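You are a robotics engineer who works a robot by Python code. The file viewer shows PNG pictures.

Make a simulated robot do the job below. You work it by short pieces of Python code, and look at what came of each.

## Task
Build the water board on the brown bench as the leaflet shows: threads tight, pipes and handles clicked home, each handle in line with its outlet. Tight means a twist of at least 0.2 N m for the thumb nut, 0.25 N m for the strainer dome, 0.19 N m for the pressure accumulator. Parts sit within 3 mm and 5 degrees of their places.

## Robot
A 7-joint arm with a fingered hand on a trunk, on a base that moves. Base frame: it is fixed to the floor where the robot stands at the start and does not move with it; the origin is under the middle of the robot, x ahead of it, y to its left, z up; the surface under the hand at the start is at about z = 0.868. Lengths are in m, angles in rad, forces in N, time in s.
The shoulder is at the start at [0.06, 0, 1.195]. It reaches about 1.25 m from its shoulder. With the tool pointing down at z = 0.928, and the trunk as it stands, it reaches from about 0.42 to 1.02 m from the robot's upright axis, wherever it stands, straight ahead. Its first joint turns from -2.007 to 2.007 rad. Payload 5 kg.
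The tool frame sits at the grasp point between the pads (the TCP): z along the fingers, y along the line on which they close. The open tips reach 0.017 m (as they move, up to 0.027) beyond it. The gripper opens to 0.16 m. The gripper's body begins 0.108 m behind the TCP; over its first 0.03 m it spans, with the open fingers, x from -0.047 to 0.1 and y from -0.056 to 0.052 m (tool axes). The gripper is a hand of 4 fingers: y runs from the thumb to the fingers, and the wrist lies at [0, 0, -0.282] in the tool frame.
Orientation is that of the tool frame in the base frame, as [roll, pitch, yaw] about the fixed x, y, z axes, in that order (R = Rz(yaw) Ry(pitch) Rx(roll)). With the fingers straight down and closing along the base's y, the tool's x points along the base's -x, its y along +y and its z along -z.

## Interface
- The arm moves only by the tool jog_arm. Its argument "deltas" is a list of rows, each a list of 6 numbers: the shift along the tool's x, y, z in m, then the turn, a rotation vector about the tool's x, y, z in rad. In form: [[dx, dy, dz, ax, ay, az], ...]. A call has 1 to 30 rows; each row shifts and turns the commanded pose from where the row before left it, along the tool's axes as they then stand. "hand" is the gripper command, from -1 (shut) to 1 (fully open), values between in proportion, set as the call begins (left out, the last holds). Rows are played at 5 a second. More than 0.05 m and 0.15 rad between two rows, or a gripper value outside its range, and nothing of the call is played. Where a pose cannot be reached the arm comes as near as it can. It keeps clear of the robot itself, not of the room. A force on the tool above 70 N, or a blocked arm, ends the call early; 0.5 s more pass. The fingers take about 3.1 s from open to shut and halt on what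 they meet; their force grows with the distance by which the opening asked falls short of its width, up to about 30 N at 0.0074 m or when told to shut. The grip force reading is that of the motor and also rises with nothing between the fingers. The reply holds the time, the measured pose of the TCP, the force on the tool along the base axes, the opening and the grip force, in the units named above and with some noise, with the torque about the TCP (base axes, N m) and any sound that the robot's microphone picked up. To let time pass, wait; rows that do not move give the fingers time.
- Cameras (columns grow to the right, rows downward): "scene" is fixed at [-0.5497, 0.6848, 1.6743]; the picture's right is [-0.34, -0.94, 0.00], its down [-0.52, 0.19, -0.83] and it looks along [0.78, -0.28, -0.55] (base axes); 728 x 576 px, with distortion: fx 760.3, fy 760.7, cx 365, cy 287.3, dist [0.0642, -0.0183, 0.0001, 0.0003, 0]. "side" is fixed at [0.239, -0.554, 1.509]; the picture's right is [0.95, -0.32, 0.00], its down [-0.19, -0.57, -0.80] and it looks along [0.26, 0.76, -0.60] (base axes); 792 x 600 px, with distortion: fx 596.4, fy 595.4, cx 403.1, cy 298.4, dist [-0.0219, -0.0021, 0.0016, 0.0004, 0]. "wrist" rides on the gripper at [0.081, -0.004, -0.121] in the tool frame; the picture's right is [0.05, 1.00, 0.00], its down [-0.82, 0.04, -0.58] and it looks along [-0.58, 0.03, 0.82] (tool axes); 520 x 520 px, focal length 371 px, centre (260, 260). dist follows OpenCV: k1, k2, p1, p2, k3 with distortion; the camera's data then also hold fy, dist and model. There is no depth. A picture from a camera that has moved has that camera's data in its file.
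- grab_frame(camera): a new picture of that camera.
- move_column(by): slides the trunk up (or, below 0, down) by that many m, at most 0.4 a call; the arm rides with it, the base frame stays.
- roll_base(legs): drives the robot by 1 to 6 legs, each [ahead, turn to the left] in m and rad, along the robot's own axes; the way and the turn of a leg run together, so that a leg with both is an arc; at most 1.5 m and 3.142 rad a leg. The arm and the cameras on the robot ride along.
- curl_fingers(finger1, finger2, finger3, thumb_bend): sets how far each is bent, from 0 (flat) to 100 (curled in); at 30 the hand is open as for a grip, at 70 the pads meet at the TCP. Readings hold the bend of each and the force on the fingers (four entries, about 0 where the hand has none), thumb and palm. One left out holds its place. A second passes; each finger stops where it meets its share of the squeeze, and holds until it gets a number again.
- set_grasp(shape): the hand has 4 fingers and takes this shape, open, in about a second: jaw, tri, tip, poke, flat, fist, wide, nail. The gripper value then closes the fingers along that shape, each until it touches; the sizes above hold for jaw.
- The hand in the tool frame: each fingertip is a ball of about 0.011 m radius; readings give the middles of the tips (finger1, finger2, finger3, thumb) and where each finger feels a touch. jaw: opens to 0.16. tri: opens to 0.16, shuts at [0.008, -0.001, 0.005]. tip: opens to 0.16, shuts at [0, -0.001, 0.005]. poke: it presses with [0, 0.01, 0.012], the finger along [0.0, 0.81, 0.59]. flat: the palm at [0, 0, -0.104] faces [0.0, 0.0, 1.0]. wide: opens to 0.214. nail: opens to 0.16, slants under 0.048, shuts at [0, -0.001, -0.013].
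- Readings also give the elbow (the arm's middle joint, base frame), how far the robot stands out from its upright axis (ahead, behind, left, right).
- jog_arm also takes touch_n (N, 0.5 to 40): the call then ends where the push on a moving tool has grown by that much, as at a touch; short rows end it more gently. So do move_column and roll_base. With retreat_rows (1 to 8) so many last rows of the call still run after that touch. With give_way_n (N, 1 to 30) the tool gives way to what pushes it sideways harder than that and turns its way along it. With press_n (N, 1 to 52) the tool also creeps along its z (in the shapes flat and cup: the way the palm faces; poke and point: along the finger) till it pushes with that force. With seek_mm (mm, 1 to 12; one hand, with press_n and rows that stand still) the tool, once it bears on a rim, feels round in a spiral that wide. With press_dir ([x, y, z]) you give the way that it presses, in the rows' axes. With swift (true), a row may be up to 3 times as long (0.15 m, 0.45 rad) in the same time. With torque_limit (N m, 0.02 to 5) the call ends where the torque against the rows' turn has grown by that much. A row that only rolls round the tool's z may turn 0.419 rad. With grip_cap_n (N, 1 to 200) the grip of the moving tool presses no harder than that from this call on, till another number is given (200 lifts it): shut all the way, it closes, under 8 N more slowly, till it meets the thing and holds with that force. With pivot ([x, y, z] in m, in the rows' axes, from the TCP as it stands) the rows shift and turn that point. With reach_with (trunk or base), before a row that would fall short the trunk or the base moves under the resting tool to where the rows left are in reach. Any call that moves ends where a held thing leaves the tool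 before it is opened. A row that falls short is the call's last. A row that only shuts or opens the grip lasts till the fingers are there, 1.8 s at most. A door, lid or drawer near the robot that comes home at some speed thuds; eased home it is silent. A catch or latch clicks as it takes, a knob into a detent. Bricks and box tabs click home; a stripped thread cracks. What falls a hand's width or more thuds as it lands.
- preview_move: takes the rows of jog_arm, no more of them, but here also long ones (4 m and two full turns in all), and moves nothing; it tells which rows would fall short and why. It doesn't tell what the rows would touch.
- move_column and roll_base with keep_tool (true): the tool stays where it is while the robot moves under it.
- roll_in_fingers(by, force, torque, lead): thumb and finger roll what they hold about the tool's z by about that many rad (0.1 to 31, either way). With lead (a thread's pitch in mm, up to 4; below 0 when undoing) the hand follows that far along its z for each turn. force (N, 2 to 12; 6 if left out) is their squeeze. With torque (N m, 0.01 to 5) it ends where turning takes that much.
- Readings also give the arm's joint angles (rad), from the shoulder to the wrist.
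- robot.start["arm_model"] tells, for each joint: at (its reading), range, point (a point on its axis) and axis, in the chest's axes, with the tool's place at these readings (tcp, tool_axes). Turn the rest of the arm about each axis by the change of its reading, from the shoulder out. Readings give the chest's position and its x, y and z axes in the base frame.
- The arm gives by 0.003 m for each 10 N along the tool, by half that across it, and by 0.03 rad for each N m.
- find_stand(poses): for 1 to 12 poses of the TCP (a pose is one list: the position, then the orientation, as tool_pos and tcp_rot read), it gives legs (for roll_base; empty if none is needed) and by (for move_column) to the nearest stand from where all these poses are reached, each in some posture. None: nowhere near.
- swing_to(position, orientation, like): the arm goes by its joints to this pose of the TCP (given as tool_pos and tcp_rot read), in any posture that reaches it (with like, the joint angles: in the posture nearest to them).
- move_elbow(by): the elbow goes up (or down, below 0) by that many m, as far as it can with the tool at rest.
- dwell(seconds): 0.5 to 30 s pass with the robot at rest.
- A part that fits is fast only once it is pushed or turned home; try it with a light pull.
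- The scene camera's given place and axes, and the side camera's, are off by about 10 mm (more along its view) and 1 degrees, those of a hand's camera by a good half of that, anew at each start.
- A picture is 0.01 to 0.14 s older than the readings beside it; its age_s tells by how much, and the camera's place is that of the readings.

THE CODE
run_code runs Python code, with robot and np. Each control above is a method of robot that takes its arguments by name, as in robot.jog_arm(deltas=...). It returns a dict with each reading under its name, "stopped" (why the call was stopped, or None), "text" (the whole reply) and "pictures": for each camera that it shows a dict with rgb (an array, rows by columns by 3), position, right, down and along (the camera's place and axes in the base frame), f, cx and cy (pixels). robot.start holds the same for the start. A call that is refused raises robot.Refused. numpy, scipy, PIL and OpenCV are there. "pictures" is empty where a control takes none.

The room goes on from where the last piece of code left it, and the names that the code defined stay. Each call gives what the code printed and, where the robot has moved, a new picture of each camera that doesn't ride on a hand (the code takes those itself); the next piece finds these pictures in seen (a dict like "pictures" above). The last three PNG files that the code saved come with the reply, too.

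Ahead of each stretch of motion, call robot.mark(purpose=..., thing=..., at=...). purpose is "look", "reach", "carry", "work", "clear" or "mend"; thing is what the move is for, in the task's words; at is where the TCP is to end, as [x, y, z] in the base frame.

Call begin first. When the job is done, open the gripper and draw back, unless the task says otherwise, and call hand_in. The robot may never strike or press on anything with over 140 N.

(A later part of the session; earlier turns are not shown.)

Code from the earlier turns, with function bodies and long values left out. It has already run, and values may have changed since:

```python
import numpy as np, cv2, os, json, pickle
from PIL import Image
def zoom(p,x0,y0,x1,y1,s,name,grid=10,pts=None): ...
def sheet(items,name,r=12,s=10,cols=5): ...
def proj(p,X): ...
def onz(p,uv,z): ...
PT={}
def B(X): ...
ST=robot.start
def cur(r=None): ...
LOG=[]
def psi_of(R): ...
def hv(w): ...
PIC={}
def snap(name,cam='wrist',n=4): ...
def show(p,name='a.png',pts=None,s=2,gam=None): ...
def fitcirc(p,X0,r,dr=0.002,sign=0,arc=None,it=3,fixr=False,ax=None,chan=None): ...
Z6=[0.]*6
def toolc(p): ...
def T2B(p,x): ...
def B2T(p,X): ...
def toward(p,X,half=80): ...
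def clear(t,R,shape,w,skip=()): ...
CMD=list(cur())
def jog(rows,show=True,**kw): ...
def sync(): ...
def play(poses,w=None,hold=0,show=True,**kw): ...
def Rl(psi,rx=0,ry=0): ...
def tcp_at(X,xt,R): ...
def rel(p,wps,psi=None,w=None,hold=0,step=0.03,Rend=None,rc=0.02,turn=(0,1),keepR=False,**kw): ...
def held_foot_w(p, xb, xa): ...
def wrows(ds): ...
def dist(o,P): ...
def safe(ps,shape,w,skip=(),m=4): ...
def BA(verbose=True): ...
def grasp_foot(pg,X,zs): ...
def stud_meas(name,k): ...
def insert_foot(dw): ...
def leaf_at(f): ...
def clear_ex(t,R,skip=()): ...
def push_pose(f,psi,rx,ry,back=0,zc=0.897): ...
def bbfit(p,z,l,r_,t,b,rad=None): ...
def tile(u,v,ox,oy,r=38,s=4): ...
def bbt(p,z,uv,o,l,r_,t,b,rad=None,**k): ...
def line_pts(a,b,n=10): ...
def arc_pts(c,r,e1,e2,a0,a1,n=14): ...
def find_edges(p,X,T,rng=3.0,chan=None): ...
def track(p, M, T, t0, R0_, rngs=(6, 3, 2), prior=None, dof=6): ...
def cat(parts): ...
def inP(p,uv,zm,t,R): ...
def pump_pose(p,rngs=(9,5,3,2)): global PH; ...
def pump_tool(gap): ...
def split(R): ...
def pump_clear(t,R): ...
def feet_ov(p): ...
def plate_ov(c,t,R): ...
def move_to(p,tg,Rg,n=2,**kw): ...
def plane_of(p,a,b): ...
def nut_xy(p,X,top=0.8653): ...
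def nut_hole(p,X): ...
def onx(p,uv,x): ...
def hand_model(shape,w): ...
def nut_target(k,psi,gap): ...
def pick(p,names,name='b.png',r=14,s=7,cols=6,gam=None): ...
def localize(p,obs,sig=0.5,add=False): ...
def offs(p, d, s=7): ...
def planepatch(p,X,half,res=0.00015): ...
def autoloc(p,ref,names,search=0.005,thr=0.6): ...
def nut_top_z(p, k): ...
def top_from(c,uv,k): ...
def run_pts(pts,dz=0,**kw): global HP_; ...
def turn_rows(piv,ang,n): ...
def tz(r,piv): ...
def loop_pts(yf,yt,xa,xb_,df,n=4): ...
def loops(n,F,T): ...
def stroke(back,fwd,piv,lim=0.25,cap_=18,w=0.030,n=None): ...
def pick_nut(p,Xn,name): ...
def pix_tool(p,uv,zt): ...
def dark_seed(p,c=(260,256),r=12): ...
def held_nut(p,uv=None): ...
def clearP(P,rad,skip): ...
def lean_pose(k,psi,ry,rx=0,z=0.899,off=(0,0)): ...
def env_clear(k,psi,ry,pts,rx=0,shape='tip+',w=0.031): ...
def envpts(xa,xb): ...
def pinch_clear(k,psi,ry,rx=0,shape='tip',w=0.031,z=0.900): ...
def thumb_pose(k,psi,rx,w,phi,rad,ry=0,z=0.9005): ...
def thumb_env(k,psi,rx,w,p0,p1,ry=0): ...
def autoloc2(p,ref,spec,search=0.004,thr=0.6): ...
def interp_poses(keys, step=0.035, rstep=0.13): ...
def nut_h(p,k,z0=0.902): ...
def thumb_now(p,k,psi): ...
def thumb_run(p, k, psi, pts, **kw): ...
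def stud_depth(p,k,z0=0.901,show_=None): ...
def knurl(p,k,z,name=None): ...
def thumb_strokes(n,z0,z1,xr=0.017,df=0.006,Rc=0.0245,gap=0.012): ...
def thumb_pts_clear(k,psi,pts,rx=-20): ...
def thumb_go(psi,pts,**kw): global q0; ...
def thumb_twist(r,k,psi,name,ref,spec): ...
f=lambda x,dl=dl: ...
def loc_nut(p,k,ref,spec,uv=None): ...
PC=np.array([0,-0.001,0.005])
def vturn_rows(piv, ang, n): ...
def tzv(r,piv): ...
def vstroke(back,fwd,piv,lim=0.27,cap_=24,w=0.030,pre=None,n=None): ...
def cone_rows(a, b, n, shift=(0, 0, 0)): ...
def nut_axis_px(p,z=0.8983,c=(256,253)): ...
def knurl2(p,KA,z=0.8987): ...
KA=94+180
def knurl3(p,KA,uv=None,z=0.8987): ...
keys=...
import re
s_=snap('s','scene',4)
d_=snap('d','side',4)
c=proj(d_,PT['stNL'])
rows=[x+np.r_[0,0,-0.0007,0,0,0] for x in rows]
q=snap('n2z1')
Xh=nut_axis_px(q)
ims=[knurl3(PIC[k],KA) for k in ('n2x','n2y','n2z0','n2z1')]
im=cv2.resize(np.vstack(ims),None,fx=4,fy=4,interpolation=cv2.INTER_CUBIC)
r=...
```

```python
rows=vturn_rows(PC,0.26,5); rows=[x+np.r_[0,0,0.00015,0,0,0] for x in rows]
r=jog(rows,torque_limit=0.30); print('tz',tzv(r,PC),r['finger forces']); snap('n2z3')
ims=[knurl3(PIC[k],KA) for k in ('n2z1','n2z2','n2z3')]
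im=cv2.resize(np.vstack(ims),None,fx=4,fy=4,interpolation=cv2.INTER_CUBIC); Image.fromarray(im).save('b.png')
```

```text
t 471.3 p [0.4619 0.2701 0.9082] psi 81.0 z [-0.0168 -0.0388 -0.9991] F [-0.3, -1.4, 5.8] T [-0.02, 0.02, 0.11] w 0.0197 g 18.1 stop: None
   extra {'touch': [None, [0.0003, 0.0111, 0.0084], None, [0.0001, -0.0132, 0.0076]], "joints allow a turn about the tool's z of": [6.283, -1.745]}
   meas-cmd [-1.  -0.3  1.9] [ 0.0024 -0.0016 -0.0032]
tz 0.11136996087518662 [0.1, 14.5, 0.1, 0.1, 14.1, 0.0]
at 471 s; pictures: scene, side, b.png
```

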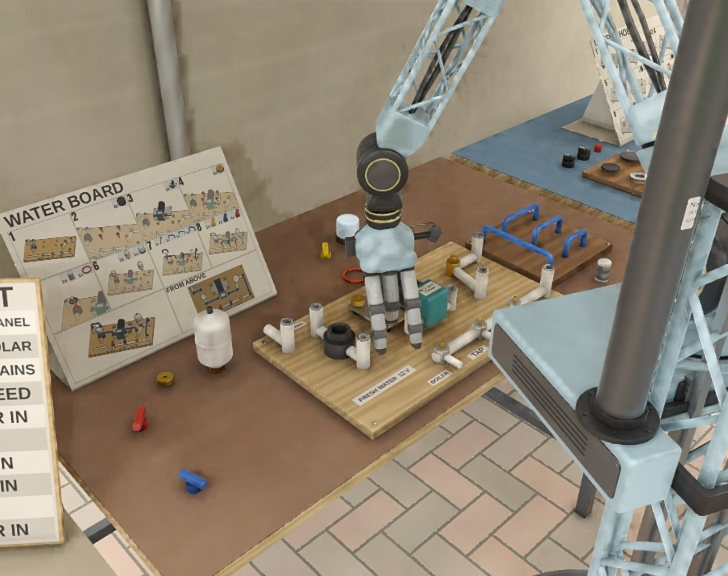

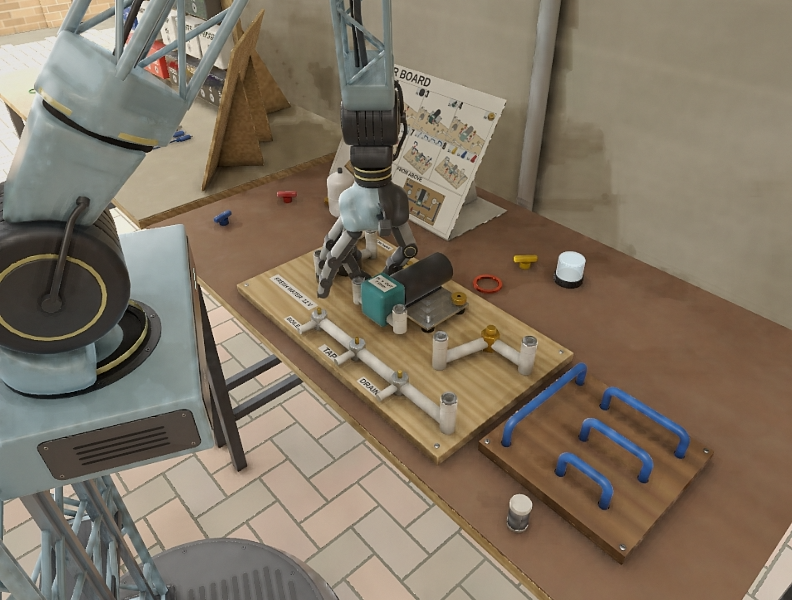

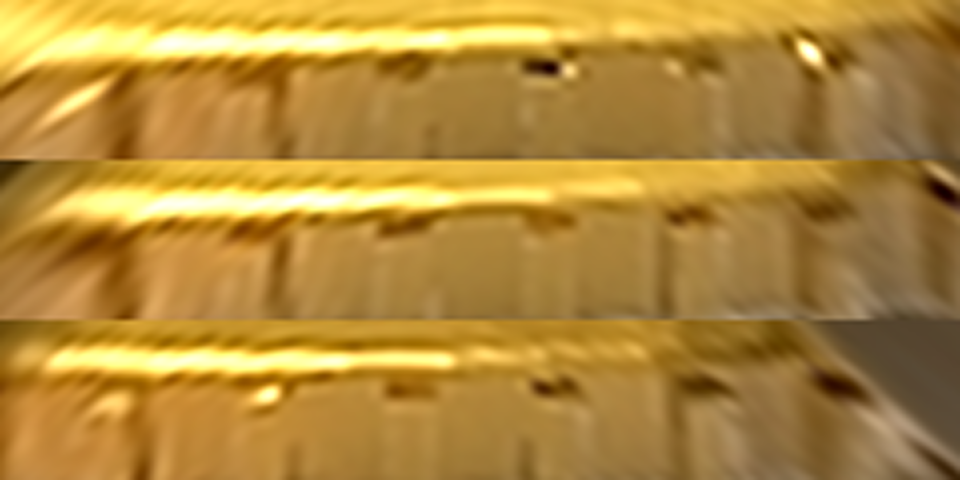

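```python
rows=vturn_rows(PC,-0.21,2); rows=[x+np.r_[0.0002,0,0.0002,0,0,0] for x in rows]
r=jog([Z6]*2+rows+[Z6]*2,hand=hv(0.031))
q=snap('n2A'); Xh=nut_axis_px(q); print(B2T(q,Xh)*1000)
assert r['mean force'][2]<0.7
r=jog([Z6]*3,hand=-1,grip_cap_n=30)
print('tz',tzv(r,PC),r['finger forces'],r['fingertips'][1],r['fingertips'][3]); snap('n2B')
if r['gripper_width']>0.018 and r['wrist_force'][2]<8:
    rows=vturn_rows(PC,0.225,2); rows=[x+np.r_[0,0,0.0004,0,0,0] for x in rows]
    r=jog(rows,torque_limit=0.34); print('tz',tzv(r,PC),r['finger forces']); snap('n2C')
    ims=[knurl3(PIC[k],KA) for k in ('n2A','n2B','n2C')]
    im=cv2.resize(np.vstack(ims),None,fx=4,fy=4,interpolation=cv2.INTER_CUBIC); Image.fromarray(im).save('b.png')
```

```text
t 473.8 p [0.4633 0.2699 0.9065] psi 93.0 z [-0.0103 -0.0436 -0.999 ] F [0.5, 0.0, -0.9] T [0.01, -0.05, -0.02] w 0.0315 g 0.1 stop: None
   extra {'mean force': [0.19, -0.25, 0.23], "joints allow a turn about the tool's z of": [6.283, -1.571]}
   meas-cmd [0.7 0.2 0.1] [-0.0002  0.0008 -0.0014]
[-1.4515 -1.4784  8.4583]
t 475.3 p [0.4631 0.2694 0.9067] psi 92.7 z [-0.0075 -0.0434 -0.999 ] F [1.2, 0.7, 0.9] T [0.04, -0.05, -0.15] w 0.02 g 29.6 stop: None
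   extra {'mean force': [0.64, 0.45, 0.27], 'touch': [None, [0.0015, 0.0124, 0.0067], None, [-0.0021, -0.0124, 0.0071]], "joints allow a turn about the tool's z of": [6.283, -1.571]}
   meas-cmd [ 0.3 -0.4  0.3] [0.0026 0.0006 0.0039]
tz -0.15054108446797285 [0.1, 24.5, 0.0, 0.1, 26.2, 0.0] [0.0008, 0.019, 0.0048] [0.0005, -0.0211, 0.0037]
t 476.2 p [0.4616 0.2711 0.9106] psi 80.3 z [-0.0145 -0.0401 -0.9991] F [-4.5, 0.5, 16.3] T [0.02, 0.07, 0.15] w 0.0168 g 30.3 stop: None
   extra {'touch': [None, [0.0017, 0.0101, 0.0121], None, [-0.0032, -0.0135, 0.0144]], "joints allow a turn about the tool's z of": [6.283, -1.745]}
   meas-cmd [-1.3  1.2  4.9] [ 0.0043 -0.0005 -0.006 ]
tz 0.15120089160321826 [0.0, 29.2, 0.0, 0.0, 24.4, 0.0]
at 476 s; pictures: scene, side, b.png
```

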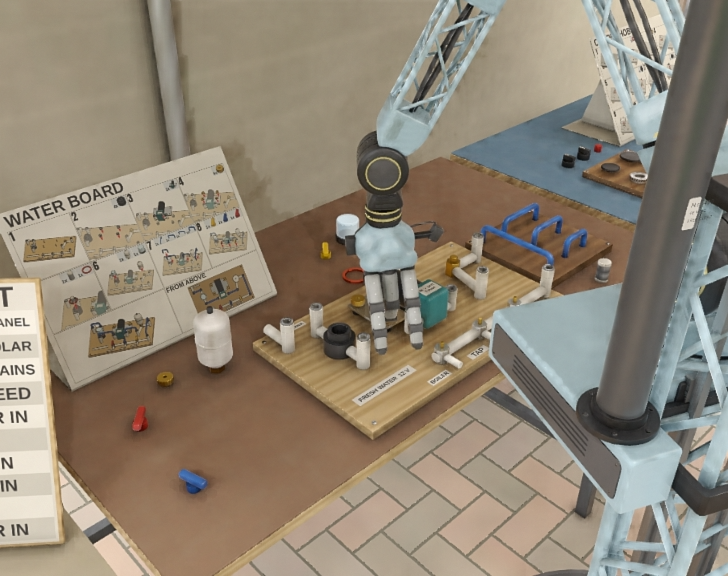

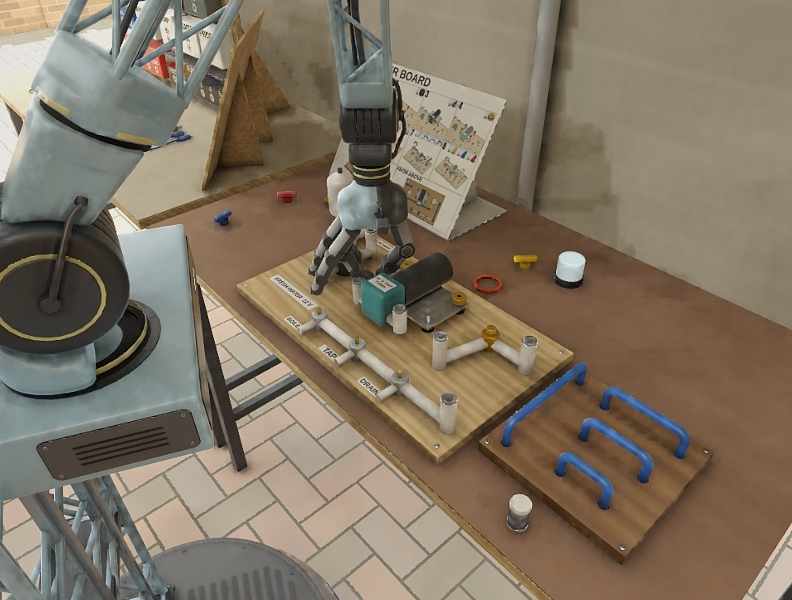

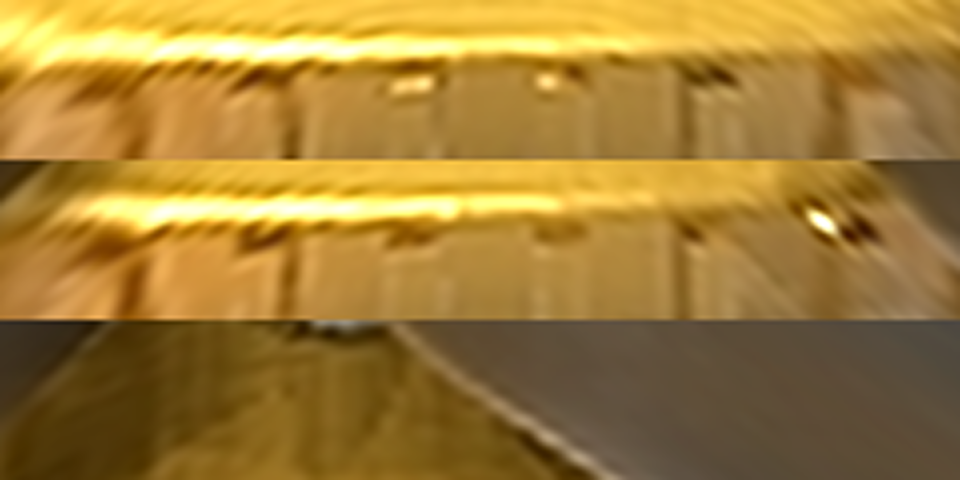

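```python
sheet([(k,PIC[k],(258,250)) for k in ('n2y','n2z0','n4y','n2z2','n2z3','n3k','n2B','n2C','n4v')],'a.png',r=62,s=4,cols=3)
for l in LOG:
    if l['time']>426 and 'touch' in l and l['touch'][1] and l['touch'][3]:
        print(l['time'],round(psi_of(cur(l)[1]),1),l['gripper_width'],l['ft_torque'],l['wrist_force'],np.round(np.array([l['touch'][1],l['touch'][3]])*1000,1).tolist())
for l in LOG:
    if l['time'] in (249.6,252.3,275.2,277.9,288.2,291.3,296.3,303.3,349.0,355.6): print(l['time'],round(psi_of(cur(l)[1]),1),l['gripper_width'],l['ft_torque'],l['wrist_force'],np.round(np.array([l['touch'][1],l['touch'][3]])*1000,1).tolist())
```

```text
426.2 99.2 0.0164 [-0.01, 0.01, 0.01] [-0.8, -0.1, 1.2] [[-0.2, 10.7, 4.5], [0.5, -13.2, 4.8]]
427.7 83.2 0.0168 [0.0, -0.04, 0.16] [-0.1, -1.7, 3.0] [[-1.5, 10.7, 5.8], [0.6, -13.0, 4.7]]
431.8 100.5 0.0131 [0.03, -0.05, -0.01] [0.7, 0.2, 2.4] [[0.1, 11.6, 6.3], [-0.7, -12.2, 4.8]]
433.8 83.5 0.013 [0.0, -0.06, 0.14] [0.7, -1.9, 2.5] [[-0.1, 10.7, 6.0], [-0.4, -11.5, 5.4]]
438.2 100.6 0.0152 [-0.02, -0.04, -0.12] [1.3, -0.2, -1.3] [[1.0, 12.9, 6.0], [-2.3, -13.2, 4.9]]
439.9 83.5 0.0131 [-0.08, -0.17, 0.19] [-1.3, -1.8, 18.1] [[-4.7, 11.3, 17.0], [-2.4, -11.4, 13.2]]
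444.1 100.4 0.0151 [-0.01, -0.05, -0.15] [0.0, -0.4, 0.6] [[0.6, 10.9, 5.7], [-1.8, -14.0, 4.7]]
446.1 83.4 0.014 [-0.01, -0.12, 0.14] [1.8, 0.2, 3.2] [[-0.1, 11.6, 5.9], [-0.1, -12.1, 5.9]]
450.5 105.3 0.0176 [-0.02, -0.03, -0.02] [0.4, -0.9, 1.2] [[0.2, 11.7, 7.4], [-1.2, -13.9, 6.0]]
451.8 92.6 0.0154 [-0.03, -0.13, 0.01] [-0.8, -1.6, 12.9] [[1.7, 11.2, 14.4], [-3.3, -12.8, 11.3]]
456.3 95.8 0.0139 [-0.03, 0.03, -0.06] [-0.4, 0.1, 2.5] [[0.0, 10.5, 6.4], [-0.2, -11.8, 4.2]]
457.2 90.6 0.0138 [-0.01, 0.02, 0.11] [0.3, -0.8, 0.0] [[0.5, 10.6, 5.8], [-0.5, -11.9, 4.2]]
458.1 85.2 0.0139 [-0.02, 0.03, 0.01] [-0.3, -1.2, 0.9] [[-0.2, 10.8, 5.7], [1.9, -13.1, 4.1]]
459.7 79.9 0.0159 [-0.04, 0.25, 0.0] [-0.5, 0.1, 0.1] [[-0.1, 11.9, 4.7], [0.1, -11.6, 3.8]]
464.1 95.5 0.0165 [0.0, 0.02, -0.09] [-0.5, -0.8, 1.4] [[1.1, 11.9, 4.8], [-0.8, -12.4, 3.3]]
465.3 81.5 0.0162 [0.0, 0.02, 0.14] [-0.3, -0.5, 1.3] [[-0.1, 12.1, 5.0], [-0.3, -12.0, 4.4]]
469.9 95.6 0.0213 [-0.02, 0.01, -0.09] [-0.5, -0.1, 0.4] [[2.1, 12.1, 6.9], [-1.6, -12.9, 6.8]]
471.3 81.0 0.0197 [-0.02, 0.02, 0.11] [-0.3, -1.4, 5.8] [[0.3, 11.1, 8.4], [0.1, -13.2, 7.6]]
475.3 92.7 0.02 [0.04, -0.05, -0.15] [1.2, 0.7, 0.9] [[1.5, 12.4, 6.7], [-2.1, -12.4, 7.1]]
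476.2 80.3 0.0168 [0.02, 0.07, 0.15] [-4.5, 0.5, 16.3] [[1.7, 10.1, 12.1], [-3.2, -13.5, 14.4]]
249.6 -69.8 0.0218 [0.06, -0.05, 0.02] [2.2, 1.3, 0.2] [[-1.7, 11.5, 5.3], [1.7, -14.2, 3.3]]
252.3 -95.8 0.0211 [-0.01, -0.08, 0.04] [4.0, 2.8, 0.1] [[-1.2, 12.3, 5.9], [1.9, -13.2, 2.9]]
275.2 -70.0 0.0226 [0.03, 0.0, 0.02] [1.9, 0.3, 0.2] [[-1.9, 11.6, 5.2], [1.7, -13.1, 4.6]]
277.9 -97.3 0.0212 [0.0, -0.01, 0.04] [3.8, -0.6, 0.0] [[-0.6, 12.7, 5.9], [1.4, -11.3, 4.9]]
288.2 -66.6 0.022 [0.01, -0.01, 0.01] [0.2, 0.6, 1.1] [[-0.4, 14.2, 7.1], [-0.7, -12.6, 5.8]]
291.3 -98.2 0.0208 [0.06, 0.06, 0.09] [1.0, 1.0, 0.0] [[-0.5, 12.9, 6.3], [0.7, -10.9, 5.2]]
296.3 -45.4 0.022 [0.01, 0.0, -0.02] [1.2, 0.6, -0.7] [[1.7, 13.2, 5.2], [-1.0, -12.6, 3.8]]
303.3 -96.7 0.0218 [0.01, -0.01, 0.26] [1.0, -0.9, 0.5] [[-0.8, 13.1, 6.5], [1.1, -11.4, 4.6]]
349.0 -46.2 0.0215 [-0.07, 0.03, -0.11] [-0.3, -0.2, -0.1] [[1.0, 11.8, 6.9], [-0.8, -12.0, 6.6]]
355.6 -102.7 0.0212 [-0.01, 0.07, 0.27] [-2.4, -0.7, 6.3] [[-1.1, 11.5, 8.5], [1.0, -13.4, 8.3]]
at 476 s; pictures: a.png
```

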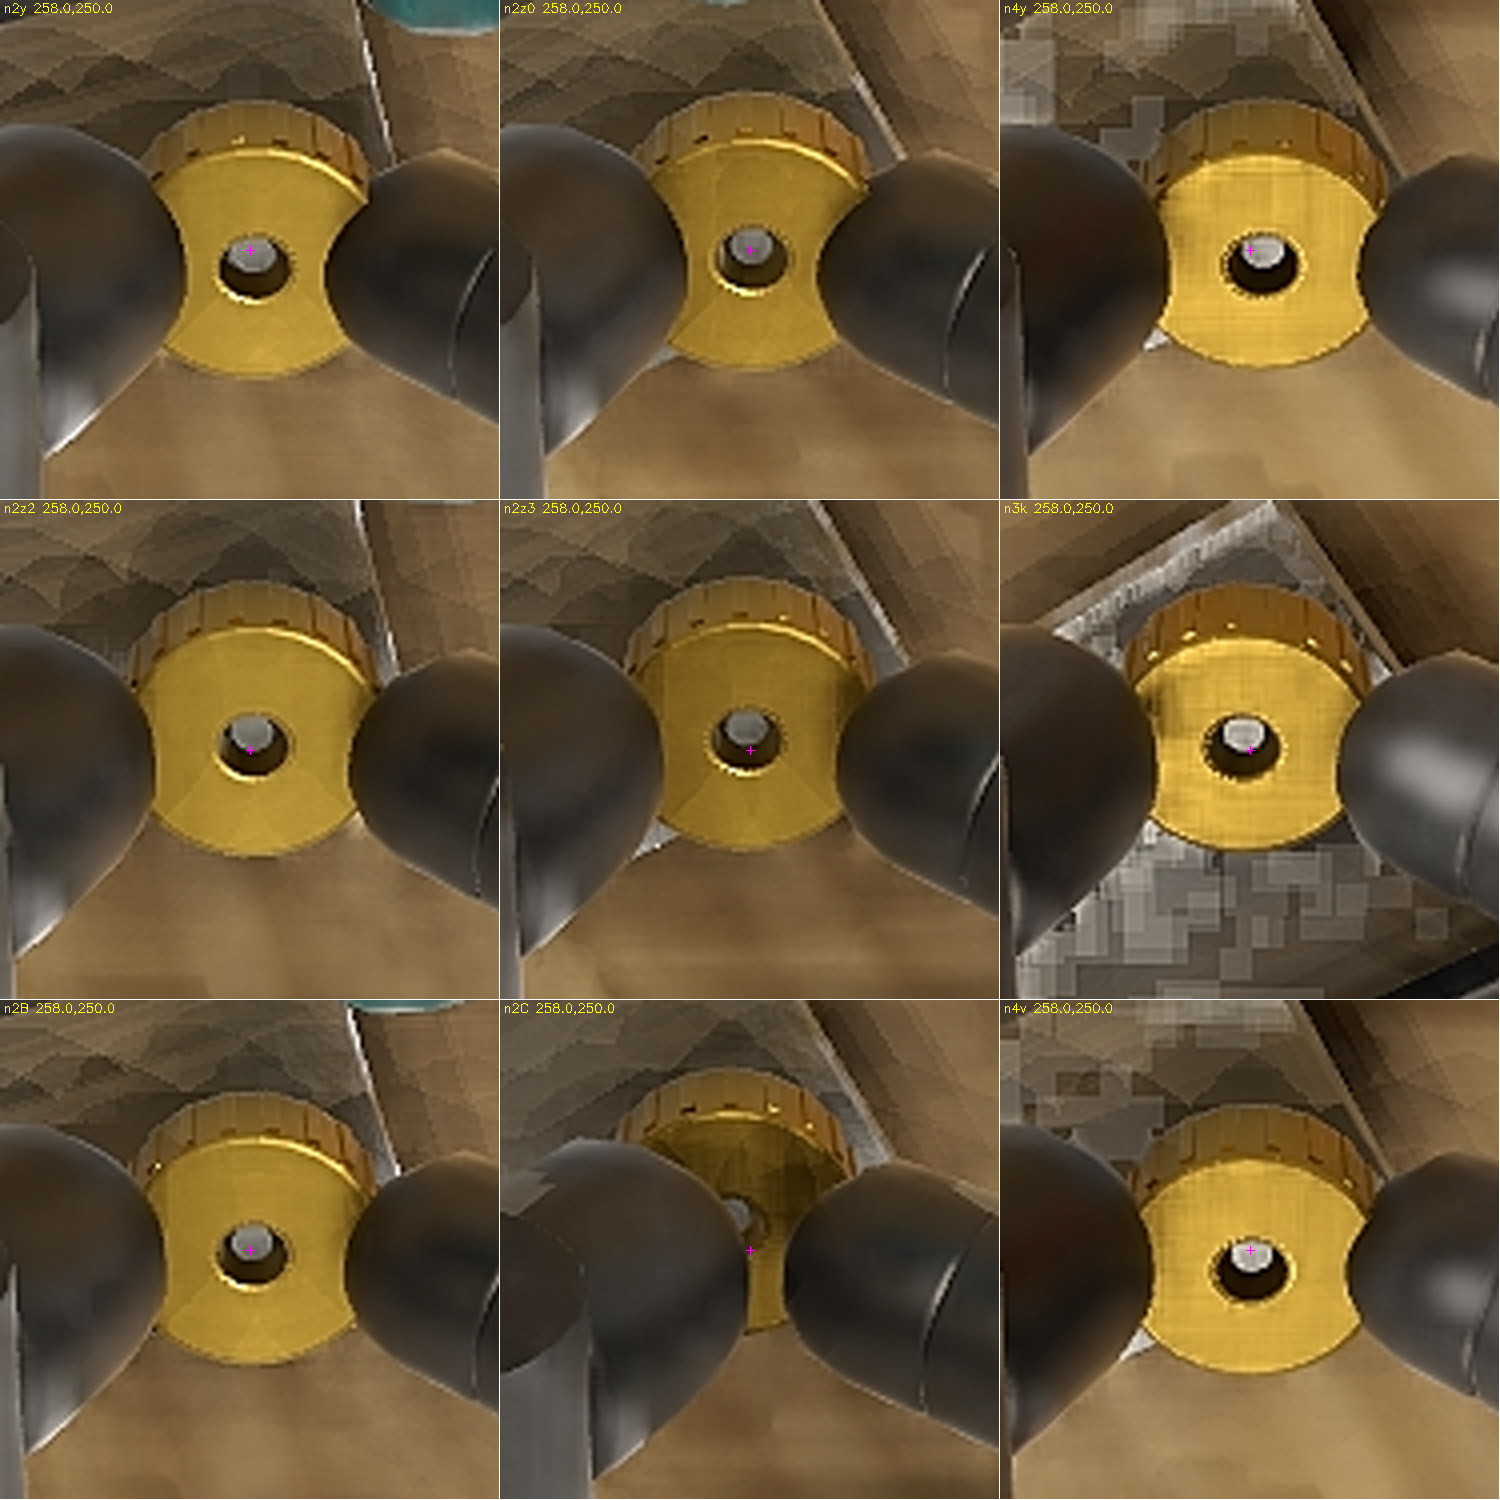

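```python
FB=np.array([0,0.091,0.006])
def fing_pose(k,psi,rx,ang,rad,z):
    R=Rl(psi,rx); a=np.radians(ang); c=np.r_[PT[k][:2]+rad*np.array([np.cos(a),np.sin(a)]),z]; return c-R@FB,R
S16=hand_model('tip+',0.16)
for rx in (5,10,15):
    for psi in (15,23,30,40,50):
        out=[clearP((lambda t,R:t+(S16[:,:3]/1000)@R.T)(*fing_pose('stNL',psi,rx,a,rad,0.8955)),S16[:,3],('stNL','plate','board')) for a in (178,160,140,120,100) for rad in (0.028,0.008)]
        print(rx,psi,min(out),[o[0] for o in out])
```

```text
5 15 (4.2, 'sAccIn') [8.7, 4.2, 12.7, 6.6, 8.9, 9.0, 9.4, 11.0, 7.8, 12.5]
5 23 (4.7, 'str') [12.2, 10.8, 8.8, 12.7, 4.8, 14.7, 4.7, 16.3, 8.7, 17.5]
5 30 (1.8, 'str') [12.2, 8.2, 6.4, 9.9, 2.3, 11.7, 1.8, 13.4, 4.7, 14.5]
5 40 (-2.9, 'neck') [9.3, 3.8, 4.9, 6.1, 0.0, 8.3, -2.9, 9.8, 0.5, 11.0]
5 50 (-5.5, 'neck') [3.9, -1.7, 0.2, 0.5, -0.3, 2.7, -5.5, 4.1, -4.5, 5.0]
10 15 (5.1, 'str') [12.2, 9.6, 10.1, 12.1, 6.1, 14.6, 6.8, 16.6, 5.1, 18.0]
10 23 (1.6, 'str') [12.2, 13.2, 5.9, 15.3, 1.6, 17.3, 1.7, 19.0, 6.0, 20.0]
10 30 (-1.6, 'str') [10.4, 10.1, 3.4, 12.0, -1.0, 14.0, -1.6, 14.6, 1.6, 15.5]
10 40 (-4.2, 'neck') [9.1, 6.0, 1.9, 7.8, -2.6, 9.6, -4.2, 9.8, -2.5, 10.4]
10 50 (-6.6, 'neck') [7.8, -0.2, 2.9, 2.1, -2.6, 4.3, -6.6, 6.0, -5.8, 7.1]
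15 15 (2.8, 'str') [12.2, 17.5, 8.0, 19.6, 3.8, 21.8, 4.6, 21.7, 2.8, 20.3]
15 23 (-1.2, 'str') [10.7, 15.8, 3.5, 18.0, -1.2, 17.2, -1.1, 17.2, 3.8, 18.3]
15 30 (-4.8, 'str') [8.3, 12.2, 0.8, 14.0, -4.2, 12.8, -4.8, 12.7, -1.1, 13.6]
15 40 (-6.5, 'str') [7.2, 7.5, -0.7, 9.3, -6.0, 8.2, -6.5, 7.7, -5.9, 8.2]
15 50 (-7.4, 'neck') [8.8, 1.8, 0.7, 4.1, -5.9, 6.1, -7.4, 5.1, -6.8, 5.2]
at 476 s; pictures: none, as the robot has not moved
```

```python
robot.mark(purpose='mend',thing='thumb nut',at=[*map(float,fing_pose('stNL',18,8,175,0.028,0.8955)[0])])
r=jog([Z6]*2+wrows([[0,0,0.010],[0,0.001,0.02],[-0.001,0.002,0.026]]),hand=hv(0.031))
tF,RF=fing_pose('stNL',18,8,176,0.029,0.8955)
keys=[tuple(CMD),(CMD[0]*0.6+tF*0.4+[0,0,0.048],Rl(52,3)),(tF+[0,0,0.065],RF),(tF+[0,0,0.022],RF)]
ps=interp_poses(keys,step=0.014,rstep=0.11); print(len(ps))
for lag,sp in ((0,0.055),(2,0.045)):
    ws=np.clip(0.031+sp*0.2*(np.arange(len(ps))+1-lag),0.031,0.16)
    cl=[clear(a,b,'tip+',w_,('plate',)) for (a,b),w_ in zip(ps,ws)]; print(np.round(ws,3),[c[0] for c in cl],min(cl))
    assert min(cl)[0]>5
r=play(ps,0.16,1)
p=snap('n2D'); show(p,'a.png')
```

```text
t 479.2 p [0.462  0.272  0.9615] psi 79.9 z [-0.0158 -0.0398 -0.9991] F [0.5, -0.1, -0.2] T [0.01, 0.05, -0.02] w 0.0309 g 0.1 stop: None
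   extra {"joints allow a turn about the tool's z of": [6.283, -1.745]}
   meas-cmd [ 0.4 -1.2 -1.4] [ 0.0019 -0.0004  0.0035]
15
[0.042 0.053 0.064 0.075 0.086 0.097 0.108 0.119 0.13  0.141 0.152 0.16  0.16  0.16  0.16 ] [24.0, 23.8, 25.6, 28.7, 32.2, 36.5, 34.8, 38.8, 35.0, 30.8, 28.2, 25.0, 17.1, 12.9, 12.9] (12.9, 'pL')
[0.031 0.031 0.04  0.049 0.058 0.067 0.076 0.085 0.094 0.103 0.112 0.121 0.13  0.139 0.148] [26.3, 27.7, 28.5, 29.9, 31.2, 32.7, 30.8, 30.3, 27.0, 22.0, 19.3, 19.6, 10.3, 5.1, 8.3] (5.1, 'pL')
t 482.8 p [0.4601 0.1843 0.9347] psi 17.9 z [ 0.0441 -0.1299 -0.9905] F [-0.5, 0.3, 0.0] T [0.0, -0.01, 0.0] w 0.16 g 0.2 stop: None
   extra {"joints allow a turn about the tool's z of": [5.411, -2.793]}
   meas-cmd [-1.  -2.3 -1.4] [-0.002  -0.0018  0.0018]
   err mm [-1.  -2.3 -1.4] rows 15
at 483 s; pictures: scene, side, a.png
```

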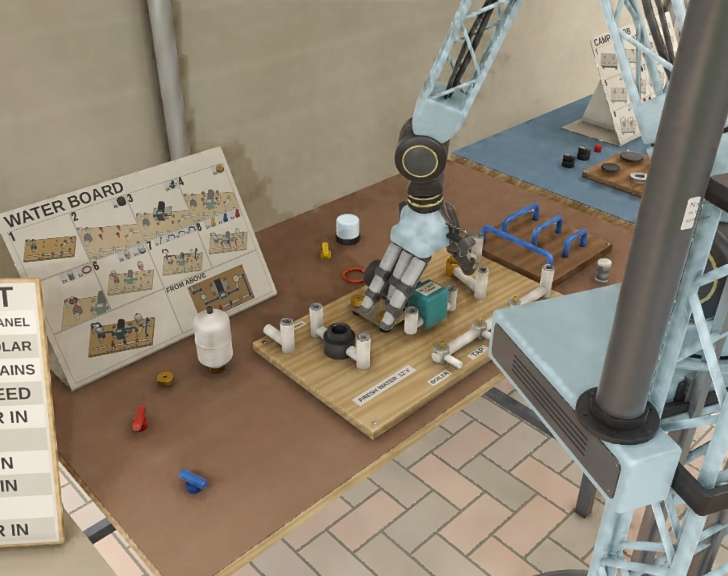

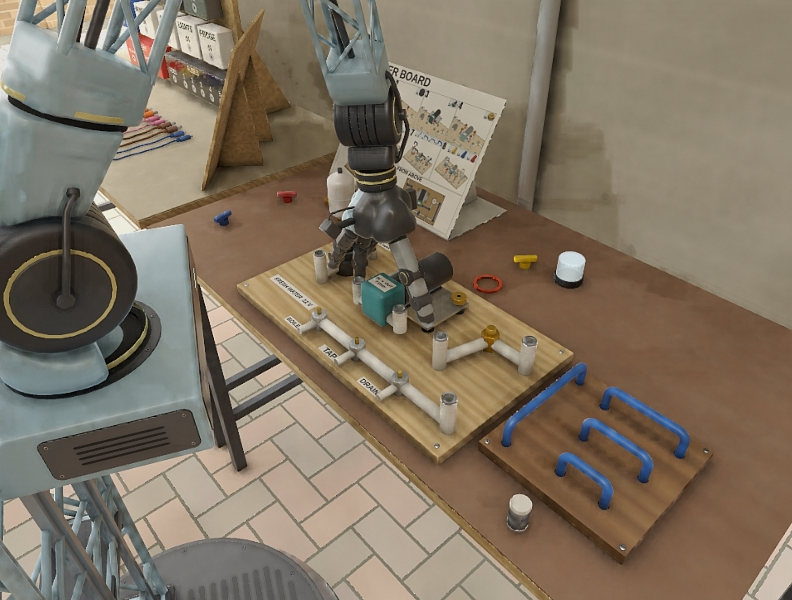

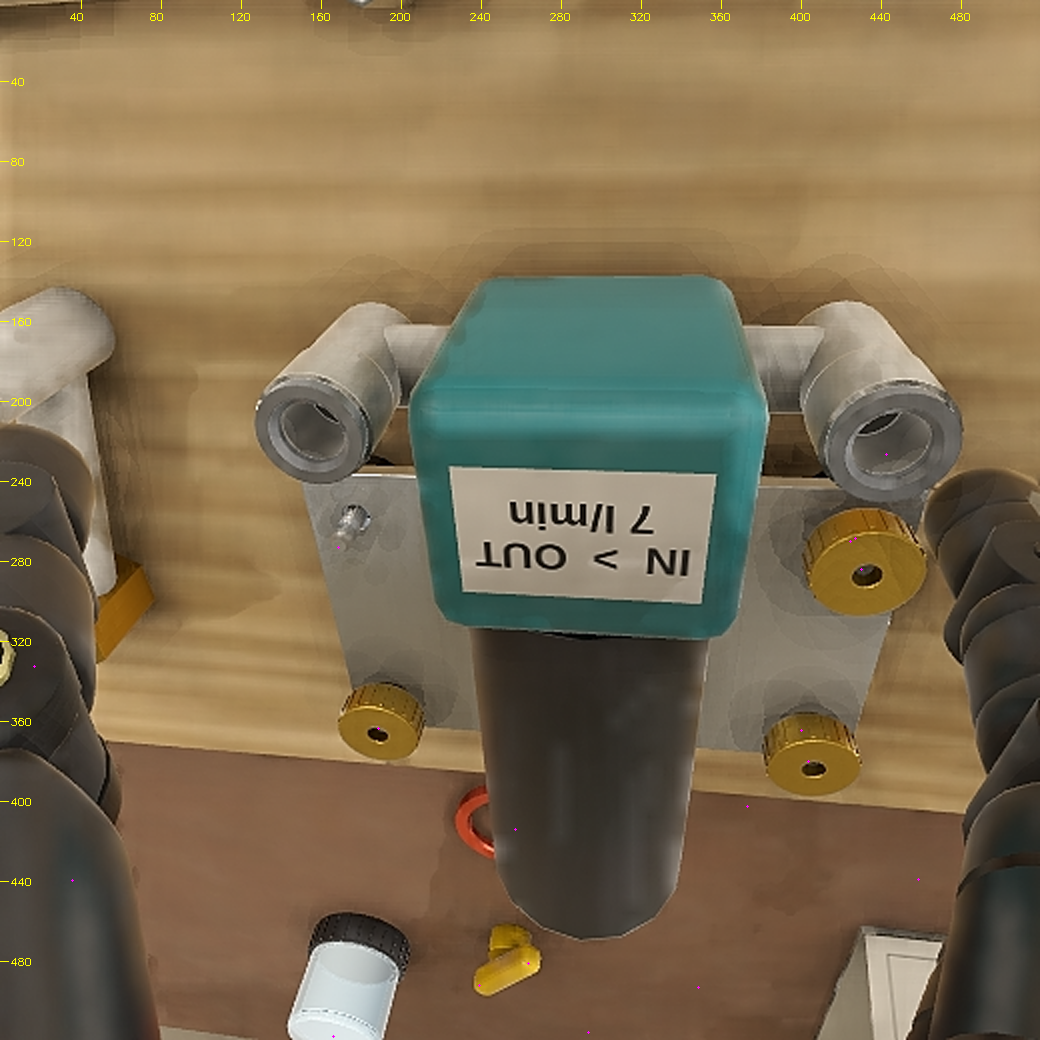

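```python
for k in ('NL','FL','FR'): PT['t'+k]=np.r_[PT['st'+k][:2],0.8983]
ob={}; its=[]
for k,uv in (('tNL',(433.2,287)),('tFL',(406.6,384)),('tFR',(188.5,367))):
    Xh,rr,res,E=fitcirc(p,onz(p,uv,0.8983),0.0032,dr=0.0016,chan=(1,0.5,-1.2),it=5,fixr=True); ob[k]=tuple(proj(p,Xh)); its.append((k,p,ob[k],E))
its.append(('stNR',p,tuple(proj(p,PT['stNR']))))
sheet(its,'a.png',r=14,s=9,cols=4)
localize(p,ob)
for k,uv in (('pL',(445,220)),('pR',(155.5,215.5))):
    X,rr,res,E=fitcirc(p,onz(p,uv,0.928),0.0105,dr=0.0012,sign=0,arc=tuple(np.array(toward(p,onz(p,uv,0.928),85))+180)); print(k,B(X),rr,res)
def fing_now(p,k,tip=FB):
    c=T2B(p,tip); d=c-PT[k]; return round(np.degrees(np.arctan2(d[1],d[0]))%360,1),round(np.hypot(*d[:2])*1000,1),round(c[2],4)
print(fing_now(p,'stNL'),ST['fingertips'][1])
```

```text
extra [-0.7 -0.1  1.6 -0.3  0.5  0.9] res [-0.5 -0.4  0.   2.   0.6 -0.5]
pL [-52.4547 -28.1952 928.    ] 0.010586854124630727 8.78022322691489e-05
pR [ 50.8442 -28.0388 928.    ] 0.010369707253886435 4.120064012591573e-05
(np.float64(178.6), np.float64(29.8), np.float64(0.9149)) [0.0004, 0.0912, 0.0061]
at 483 s; pictures: a.png
```

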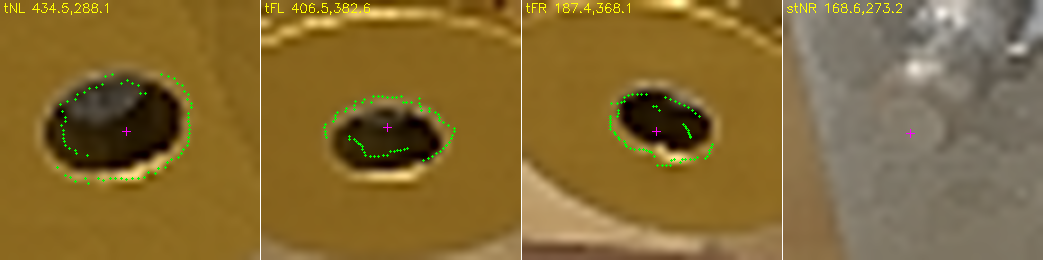

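```python
p.pop('extra',None)
localize(p,{'tNL':(433.06,287.1),'tFL':(406.45,384.05),'tFR':(188.35,366.9),'stNR':(168.8,272.9)})
for k,uv in (('pL',(445,220)),('pR',(155.5,215.5))):
    X,rr,res,E=fitcirc(p,onz(p,uv,0.928),0.0105,dr=0.0012,sign=0,arc=tuple(np.array(toward(p,onz(p,uv,0.928),85))+180)); print(k,B(X),rr,res); PT[k+'2']=X
print(fing_now(p,'stNL'))
def polar(k,ang,rad,z): a=np.radians(ang); return np.r_[PT[k][:2]+rad*np.array([np.cos(a),np.sin(a)]),z]
FQ=T2B(p,FB)   # where the finger's ball is commanded to be
def fing_go(pts,**kw):
    global FQ
    ds=[]
    for X in pts: ds.append(X-FQ); FQ=np.array(X)
    for i in range(0,len(ds),30):
        r=jog(wrows(ds[i:i+30]),**kw)
        if r['stopped']: break
    return r
r=fing_go([polar('stNL',176,0.029,0.907),polar('stNL',175,0.028,0.900),polar('stNL',174,0.027,0.8958)],touch_n=3)
SPF={'tNL':0.008,'tFL':0.012,'tFR':0.012,'pL2':0.011,'pR2':0.011}
p2=snap('n2E'); autoloc2(p2,p,SPF); print(fing_now(p2,'stNL')); show(p2,'a.png')
```

```text
extra [-0.3  0.2  0.9  0.1 -1.   0.7] res [ 0.1 -0.  -0.4 -0.  -0.2 -0.   0.3  0.1]
pL [-50.5611 -31.2985 928.    ] 0.011817965652145079 0.00017733811277801607
pR [ 50.9469 -27.8442 928.    ] 0.010435517300741314 5.777891591258501e-05
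(np.float64(178.3), np.float64(30.0), np.float64(0.9155))
t 484.1 p [0.4651 0.188  0.914 ] psi 17.8 z [ 0.0439 -0.1299 -0.9905] F [-0.5, 0.2, -0.4] T [0.02, 0.01, 0.0] w 0.16 g 0.1 stop: None
   extra {"joints allow a turn about the tool's z of": [5.411, -2.793]}
   meas-cmd [ 1.1  0.1 -2. ] [-0.0015 -0.0012  0.0024]
tNL 0.91 [1. 1.]; tFL 0.81 [1.8 1.2]; tFR 0.89 [ 2.  -0.3]; pL2 0.86 [0.6 0.6]; pR2 0.78 [ 1.  -0.4]; extra [ 0.3 -0.6  0.8  0.8 -0.2 -1. ] res [-0.3 -0.3  0.  -0.1  0.3  0.2  0.1  0.1 -0.  -0.1]
(np.float64(172.7), np.float64(26.2), np.float64(0.8952))
at 484 s; pictures: scene, side, a.png
```

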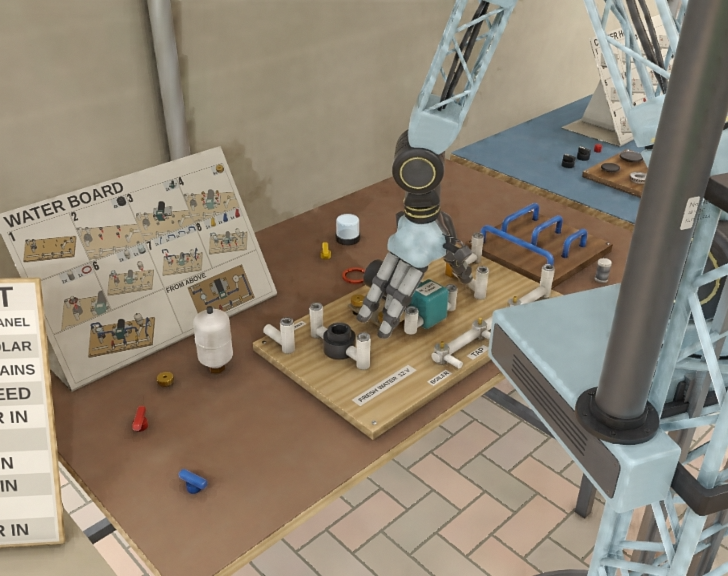

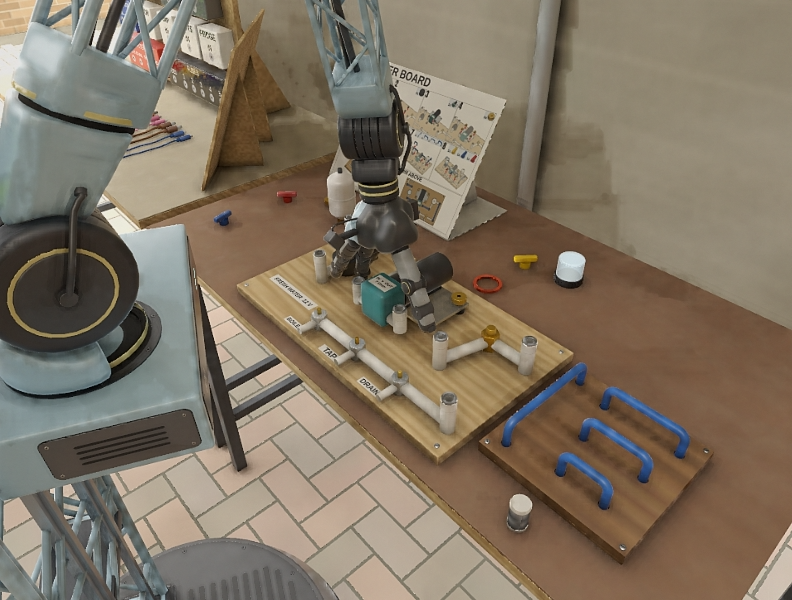

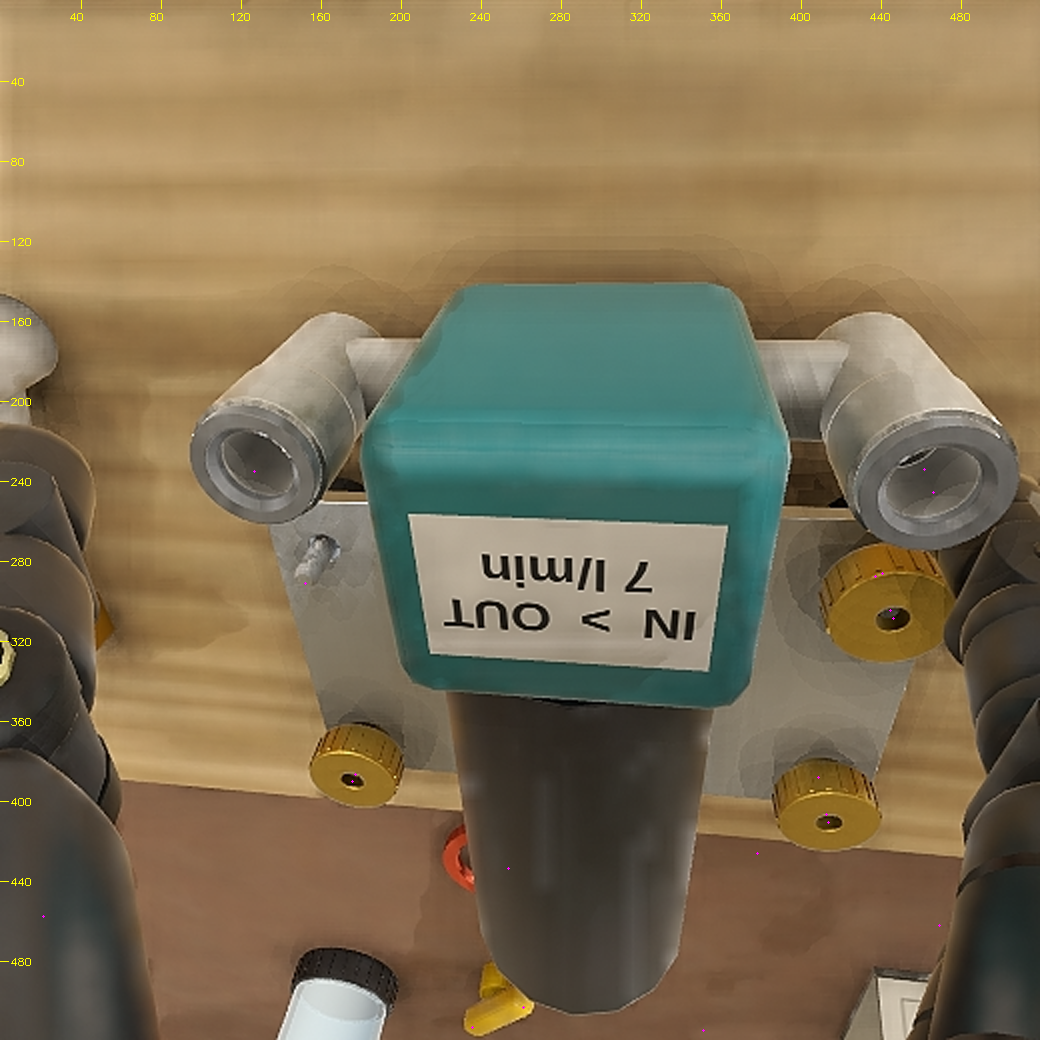

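```python
robot.mark(purpose='work',thing='thumb nut',at=[*map(float,fing_pose('stNL',18,8,120,0.015,0.8955)[0])])
def dirv(a): return np.array([np.cos(np.radians(a)),np.sin(np.radians(a)),0])
KS=[]
def fing_read(r,k,name,ref,spec,ka,idx=1):
    q=snap(name); autoloc2(q,ref,spec,search=0.006)
    F=np.array(r.get('mean force',r['wrist_force'])); tcp=toolc(q)[0]
    T=np.array(r['ft_torque'])-np.cross(PT[k]-tcp,F)
    tip=np.array(r['fingertips'][idx]); tip[0]=0
    out='ball %s F %.1f at %.0f Fz %.1f twist(T) %.3f'%(tuple(map(float,fing_now(q,k,tip))),np.hypot(*F[:2]),np.degrees(np.arctan2(F[1],F[0]))%360,F[2],T[2])
    if r.get('touch') and r['touch'][idx]:
        c=T2B(q,r['touch'][idx])-PT[k]; out+=' contact %.0f deg r %.1f z %.4f twist(F) %.3f'%(np.degrees(np.arctan2(c[1],c[0]))%360,np.hypot(*c[:2])*1000,c[2]+PT[k][2],np.cross(c,F)[2])
    print(out,r['finger forces'],r['wrist_force'])
    KS.append(knurl3(q,ka,tuple(proj(q,np.r_[PT[k][:2],0.8987]))))
    Image.fromarray(cv2.resize(np.vstack(KS[-6:]),None,fx=4,fy=4,interpolation=cv2.INTER_CUBIC)).save('b.png')
    return q
KS.append(knurl3(p2,235,tuple(proj(p2,np.r_[PT['stNL'][:2],0.8987]))))
FQ=T2B(p2,FB); z=0.8955
SPF={'tFL':0.012,'tFR':0.012,'pL2':0.011,'pR2':0.011,'tNL':0.005}
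X=polar('stNL',163,0.020,z)+0.008*dirv(0)
r=fing_go([polar('stNL',172,0.019,z),polar('stNL',169,0.020,z)+0.005*dirv(-3),X,X,X,X])
q=fing_read(r,'stNL','n2F',p2,SPF,235); show(q,'a.png')
```

```text
t 485.7 p [0.4747 0.1906 0.9147] psi 19.9 z [ 0.0393 -0.1327 -0.9904] F [-11.1, -2.5, 0.0] T [0.03, 0.17, 0.95] w 0.1596 g 0.1 stop: None
   extra {'mean force': [-11.44, -2.4, 0.17], 'touch': [None, [-0.0069, 0.0866, 0.0041], None, None], "joints allow a turn about the tool's z of": [5.411, -2.793]}
   meas-cmd [-4.4  0.1 -1.1] [-0.      0.0043 -0.0333]
tFL 0.88 [0.4 0.6]; tFR 0.90 [ 0.9 -0.6]; pL2 0.80 [-0.3  0.2]; pR2 0.77 [ 0.3 -0.9]; tNL 0.89 [-0.2  0.4]; extra [ 0.4 -0.1  1.3 -0.4 -0.4  0.4] res [-0.1  0.   0.3  0.2  0.1 -0.   0.1 -0.2 -0.4  0.1]
ball (162.6, 19.8, 0.8935) F 11.7 at 192 Fz 0.2 twist(T) 0.020 contact 161 deg r 11.3 z 0.8969 twist(F) 0.068 [0.1, 10.5, 0.0, 0.0, 0.0, 0.1] [-11.1, -2.5, 0.0]
at 486 s; pictures: scene, side, b.png, a.png
```

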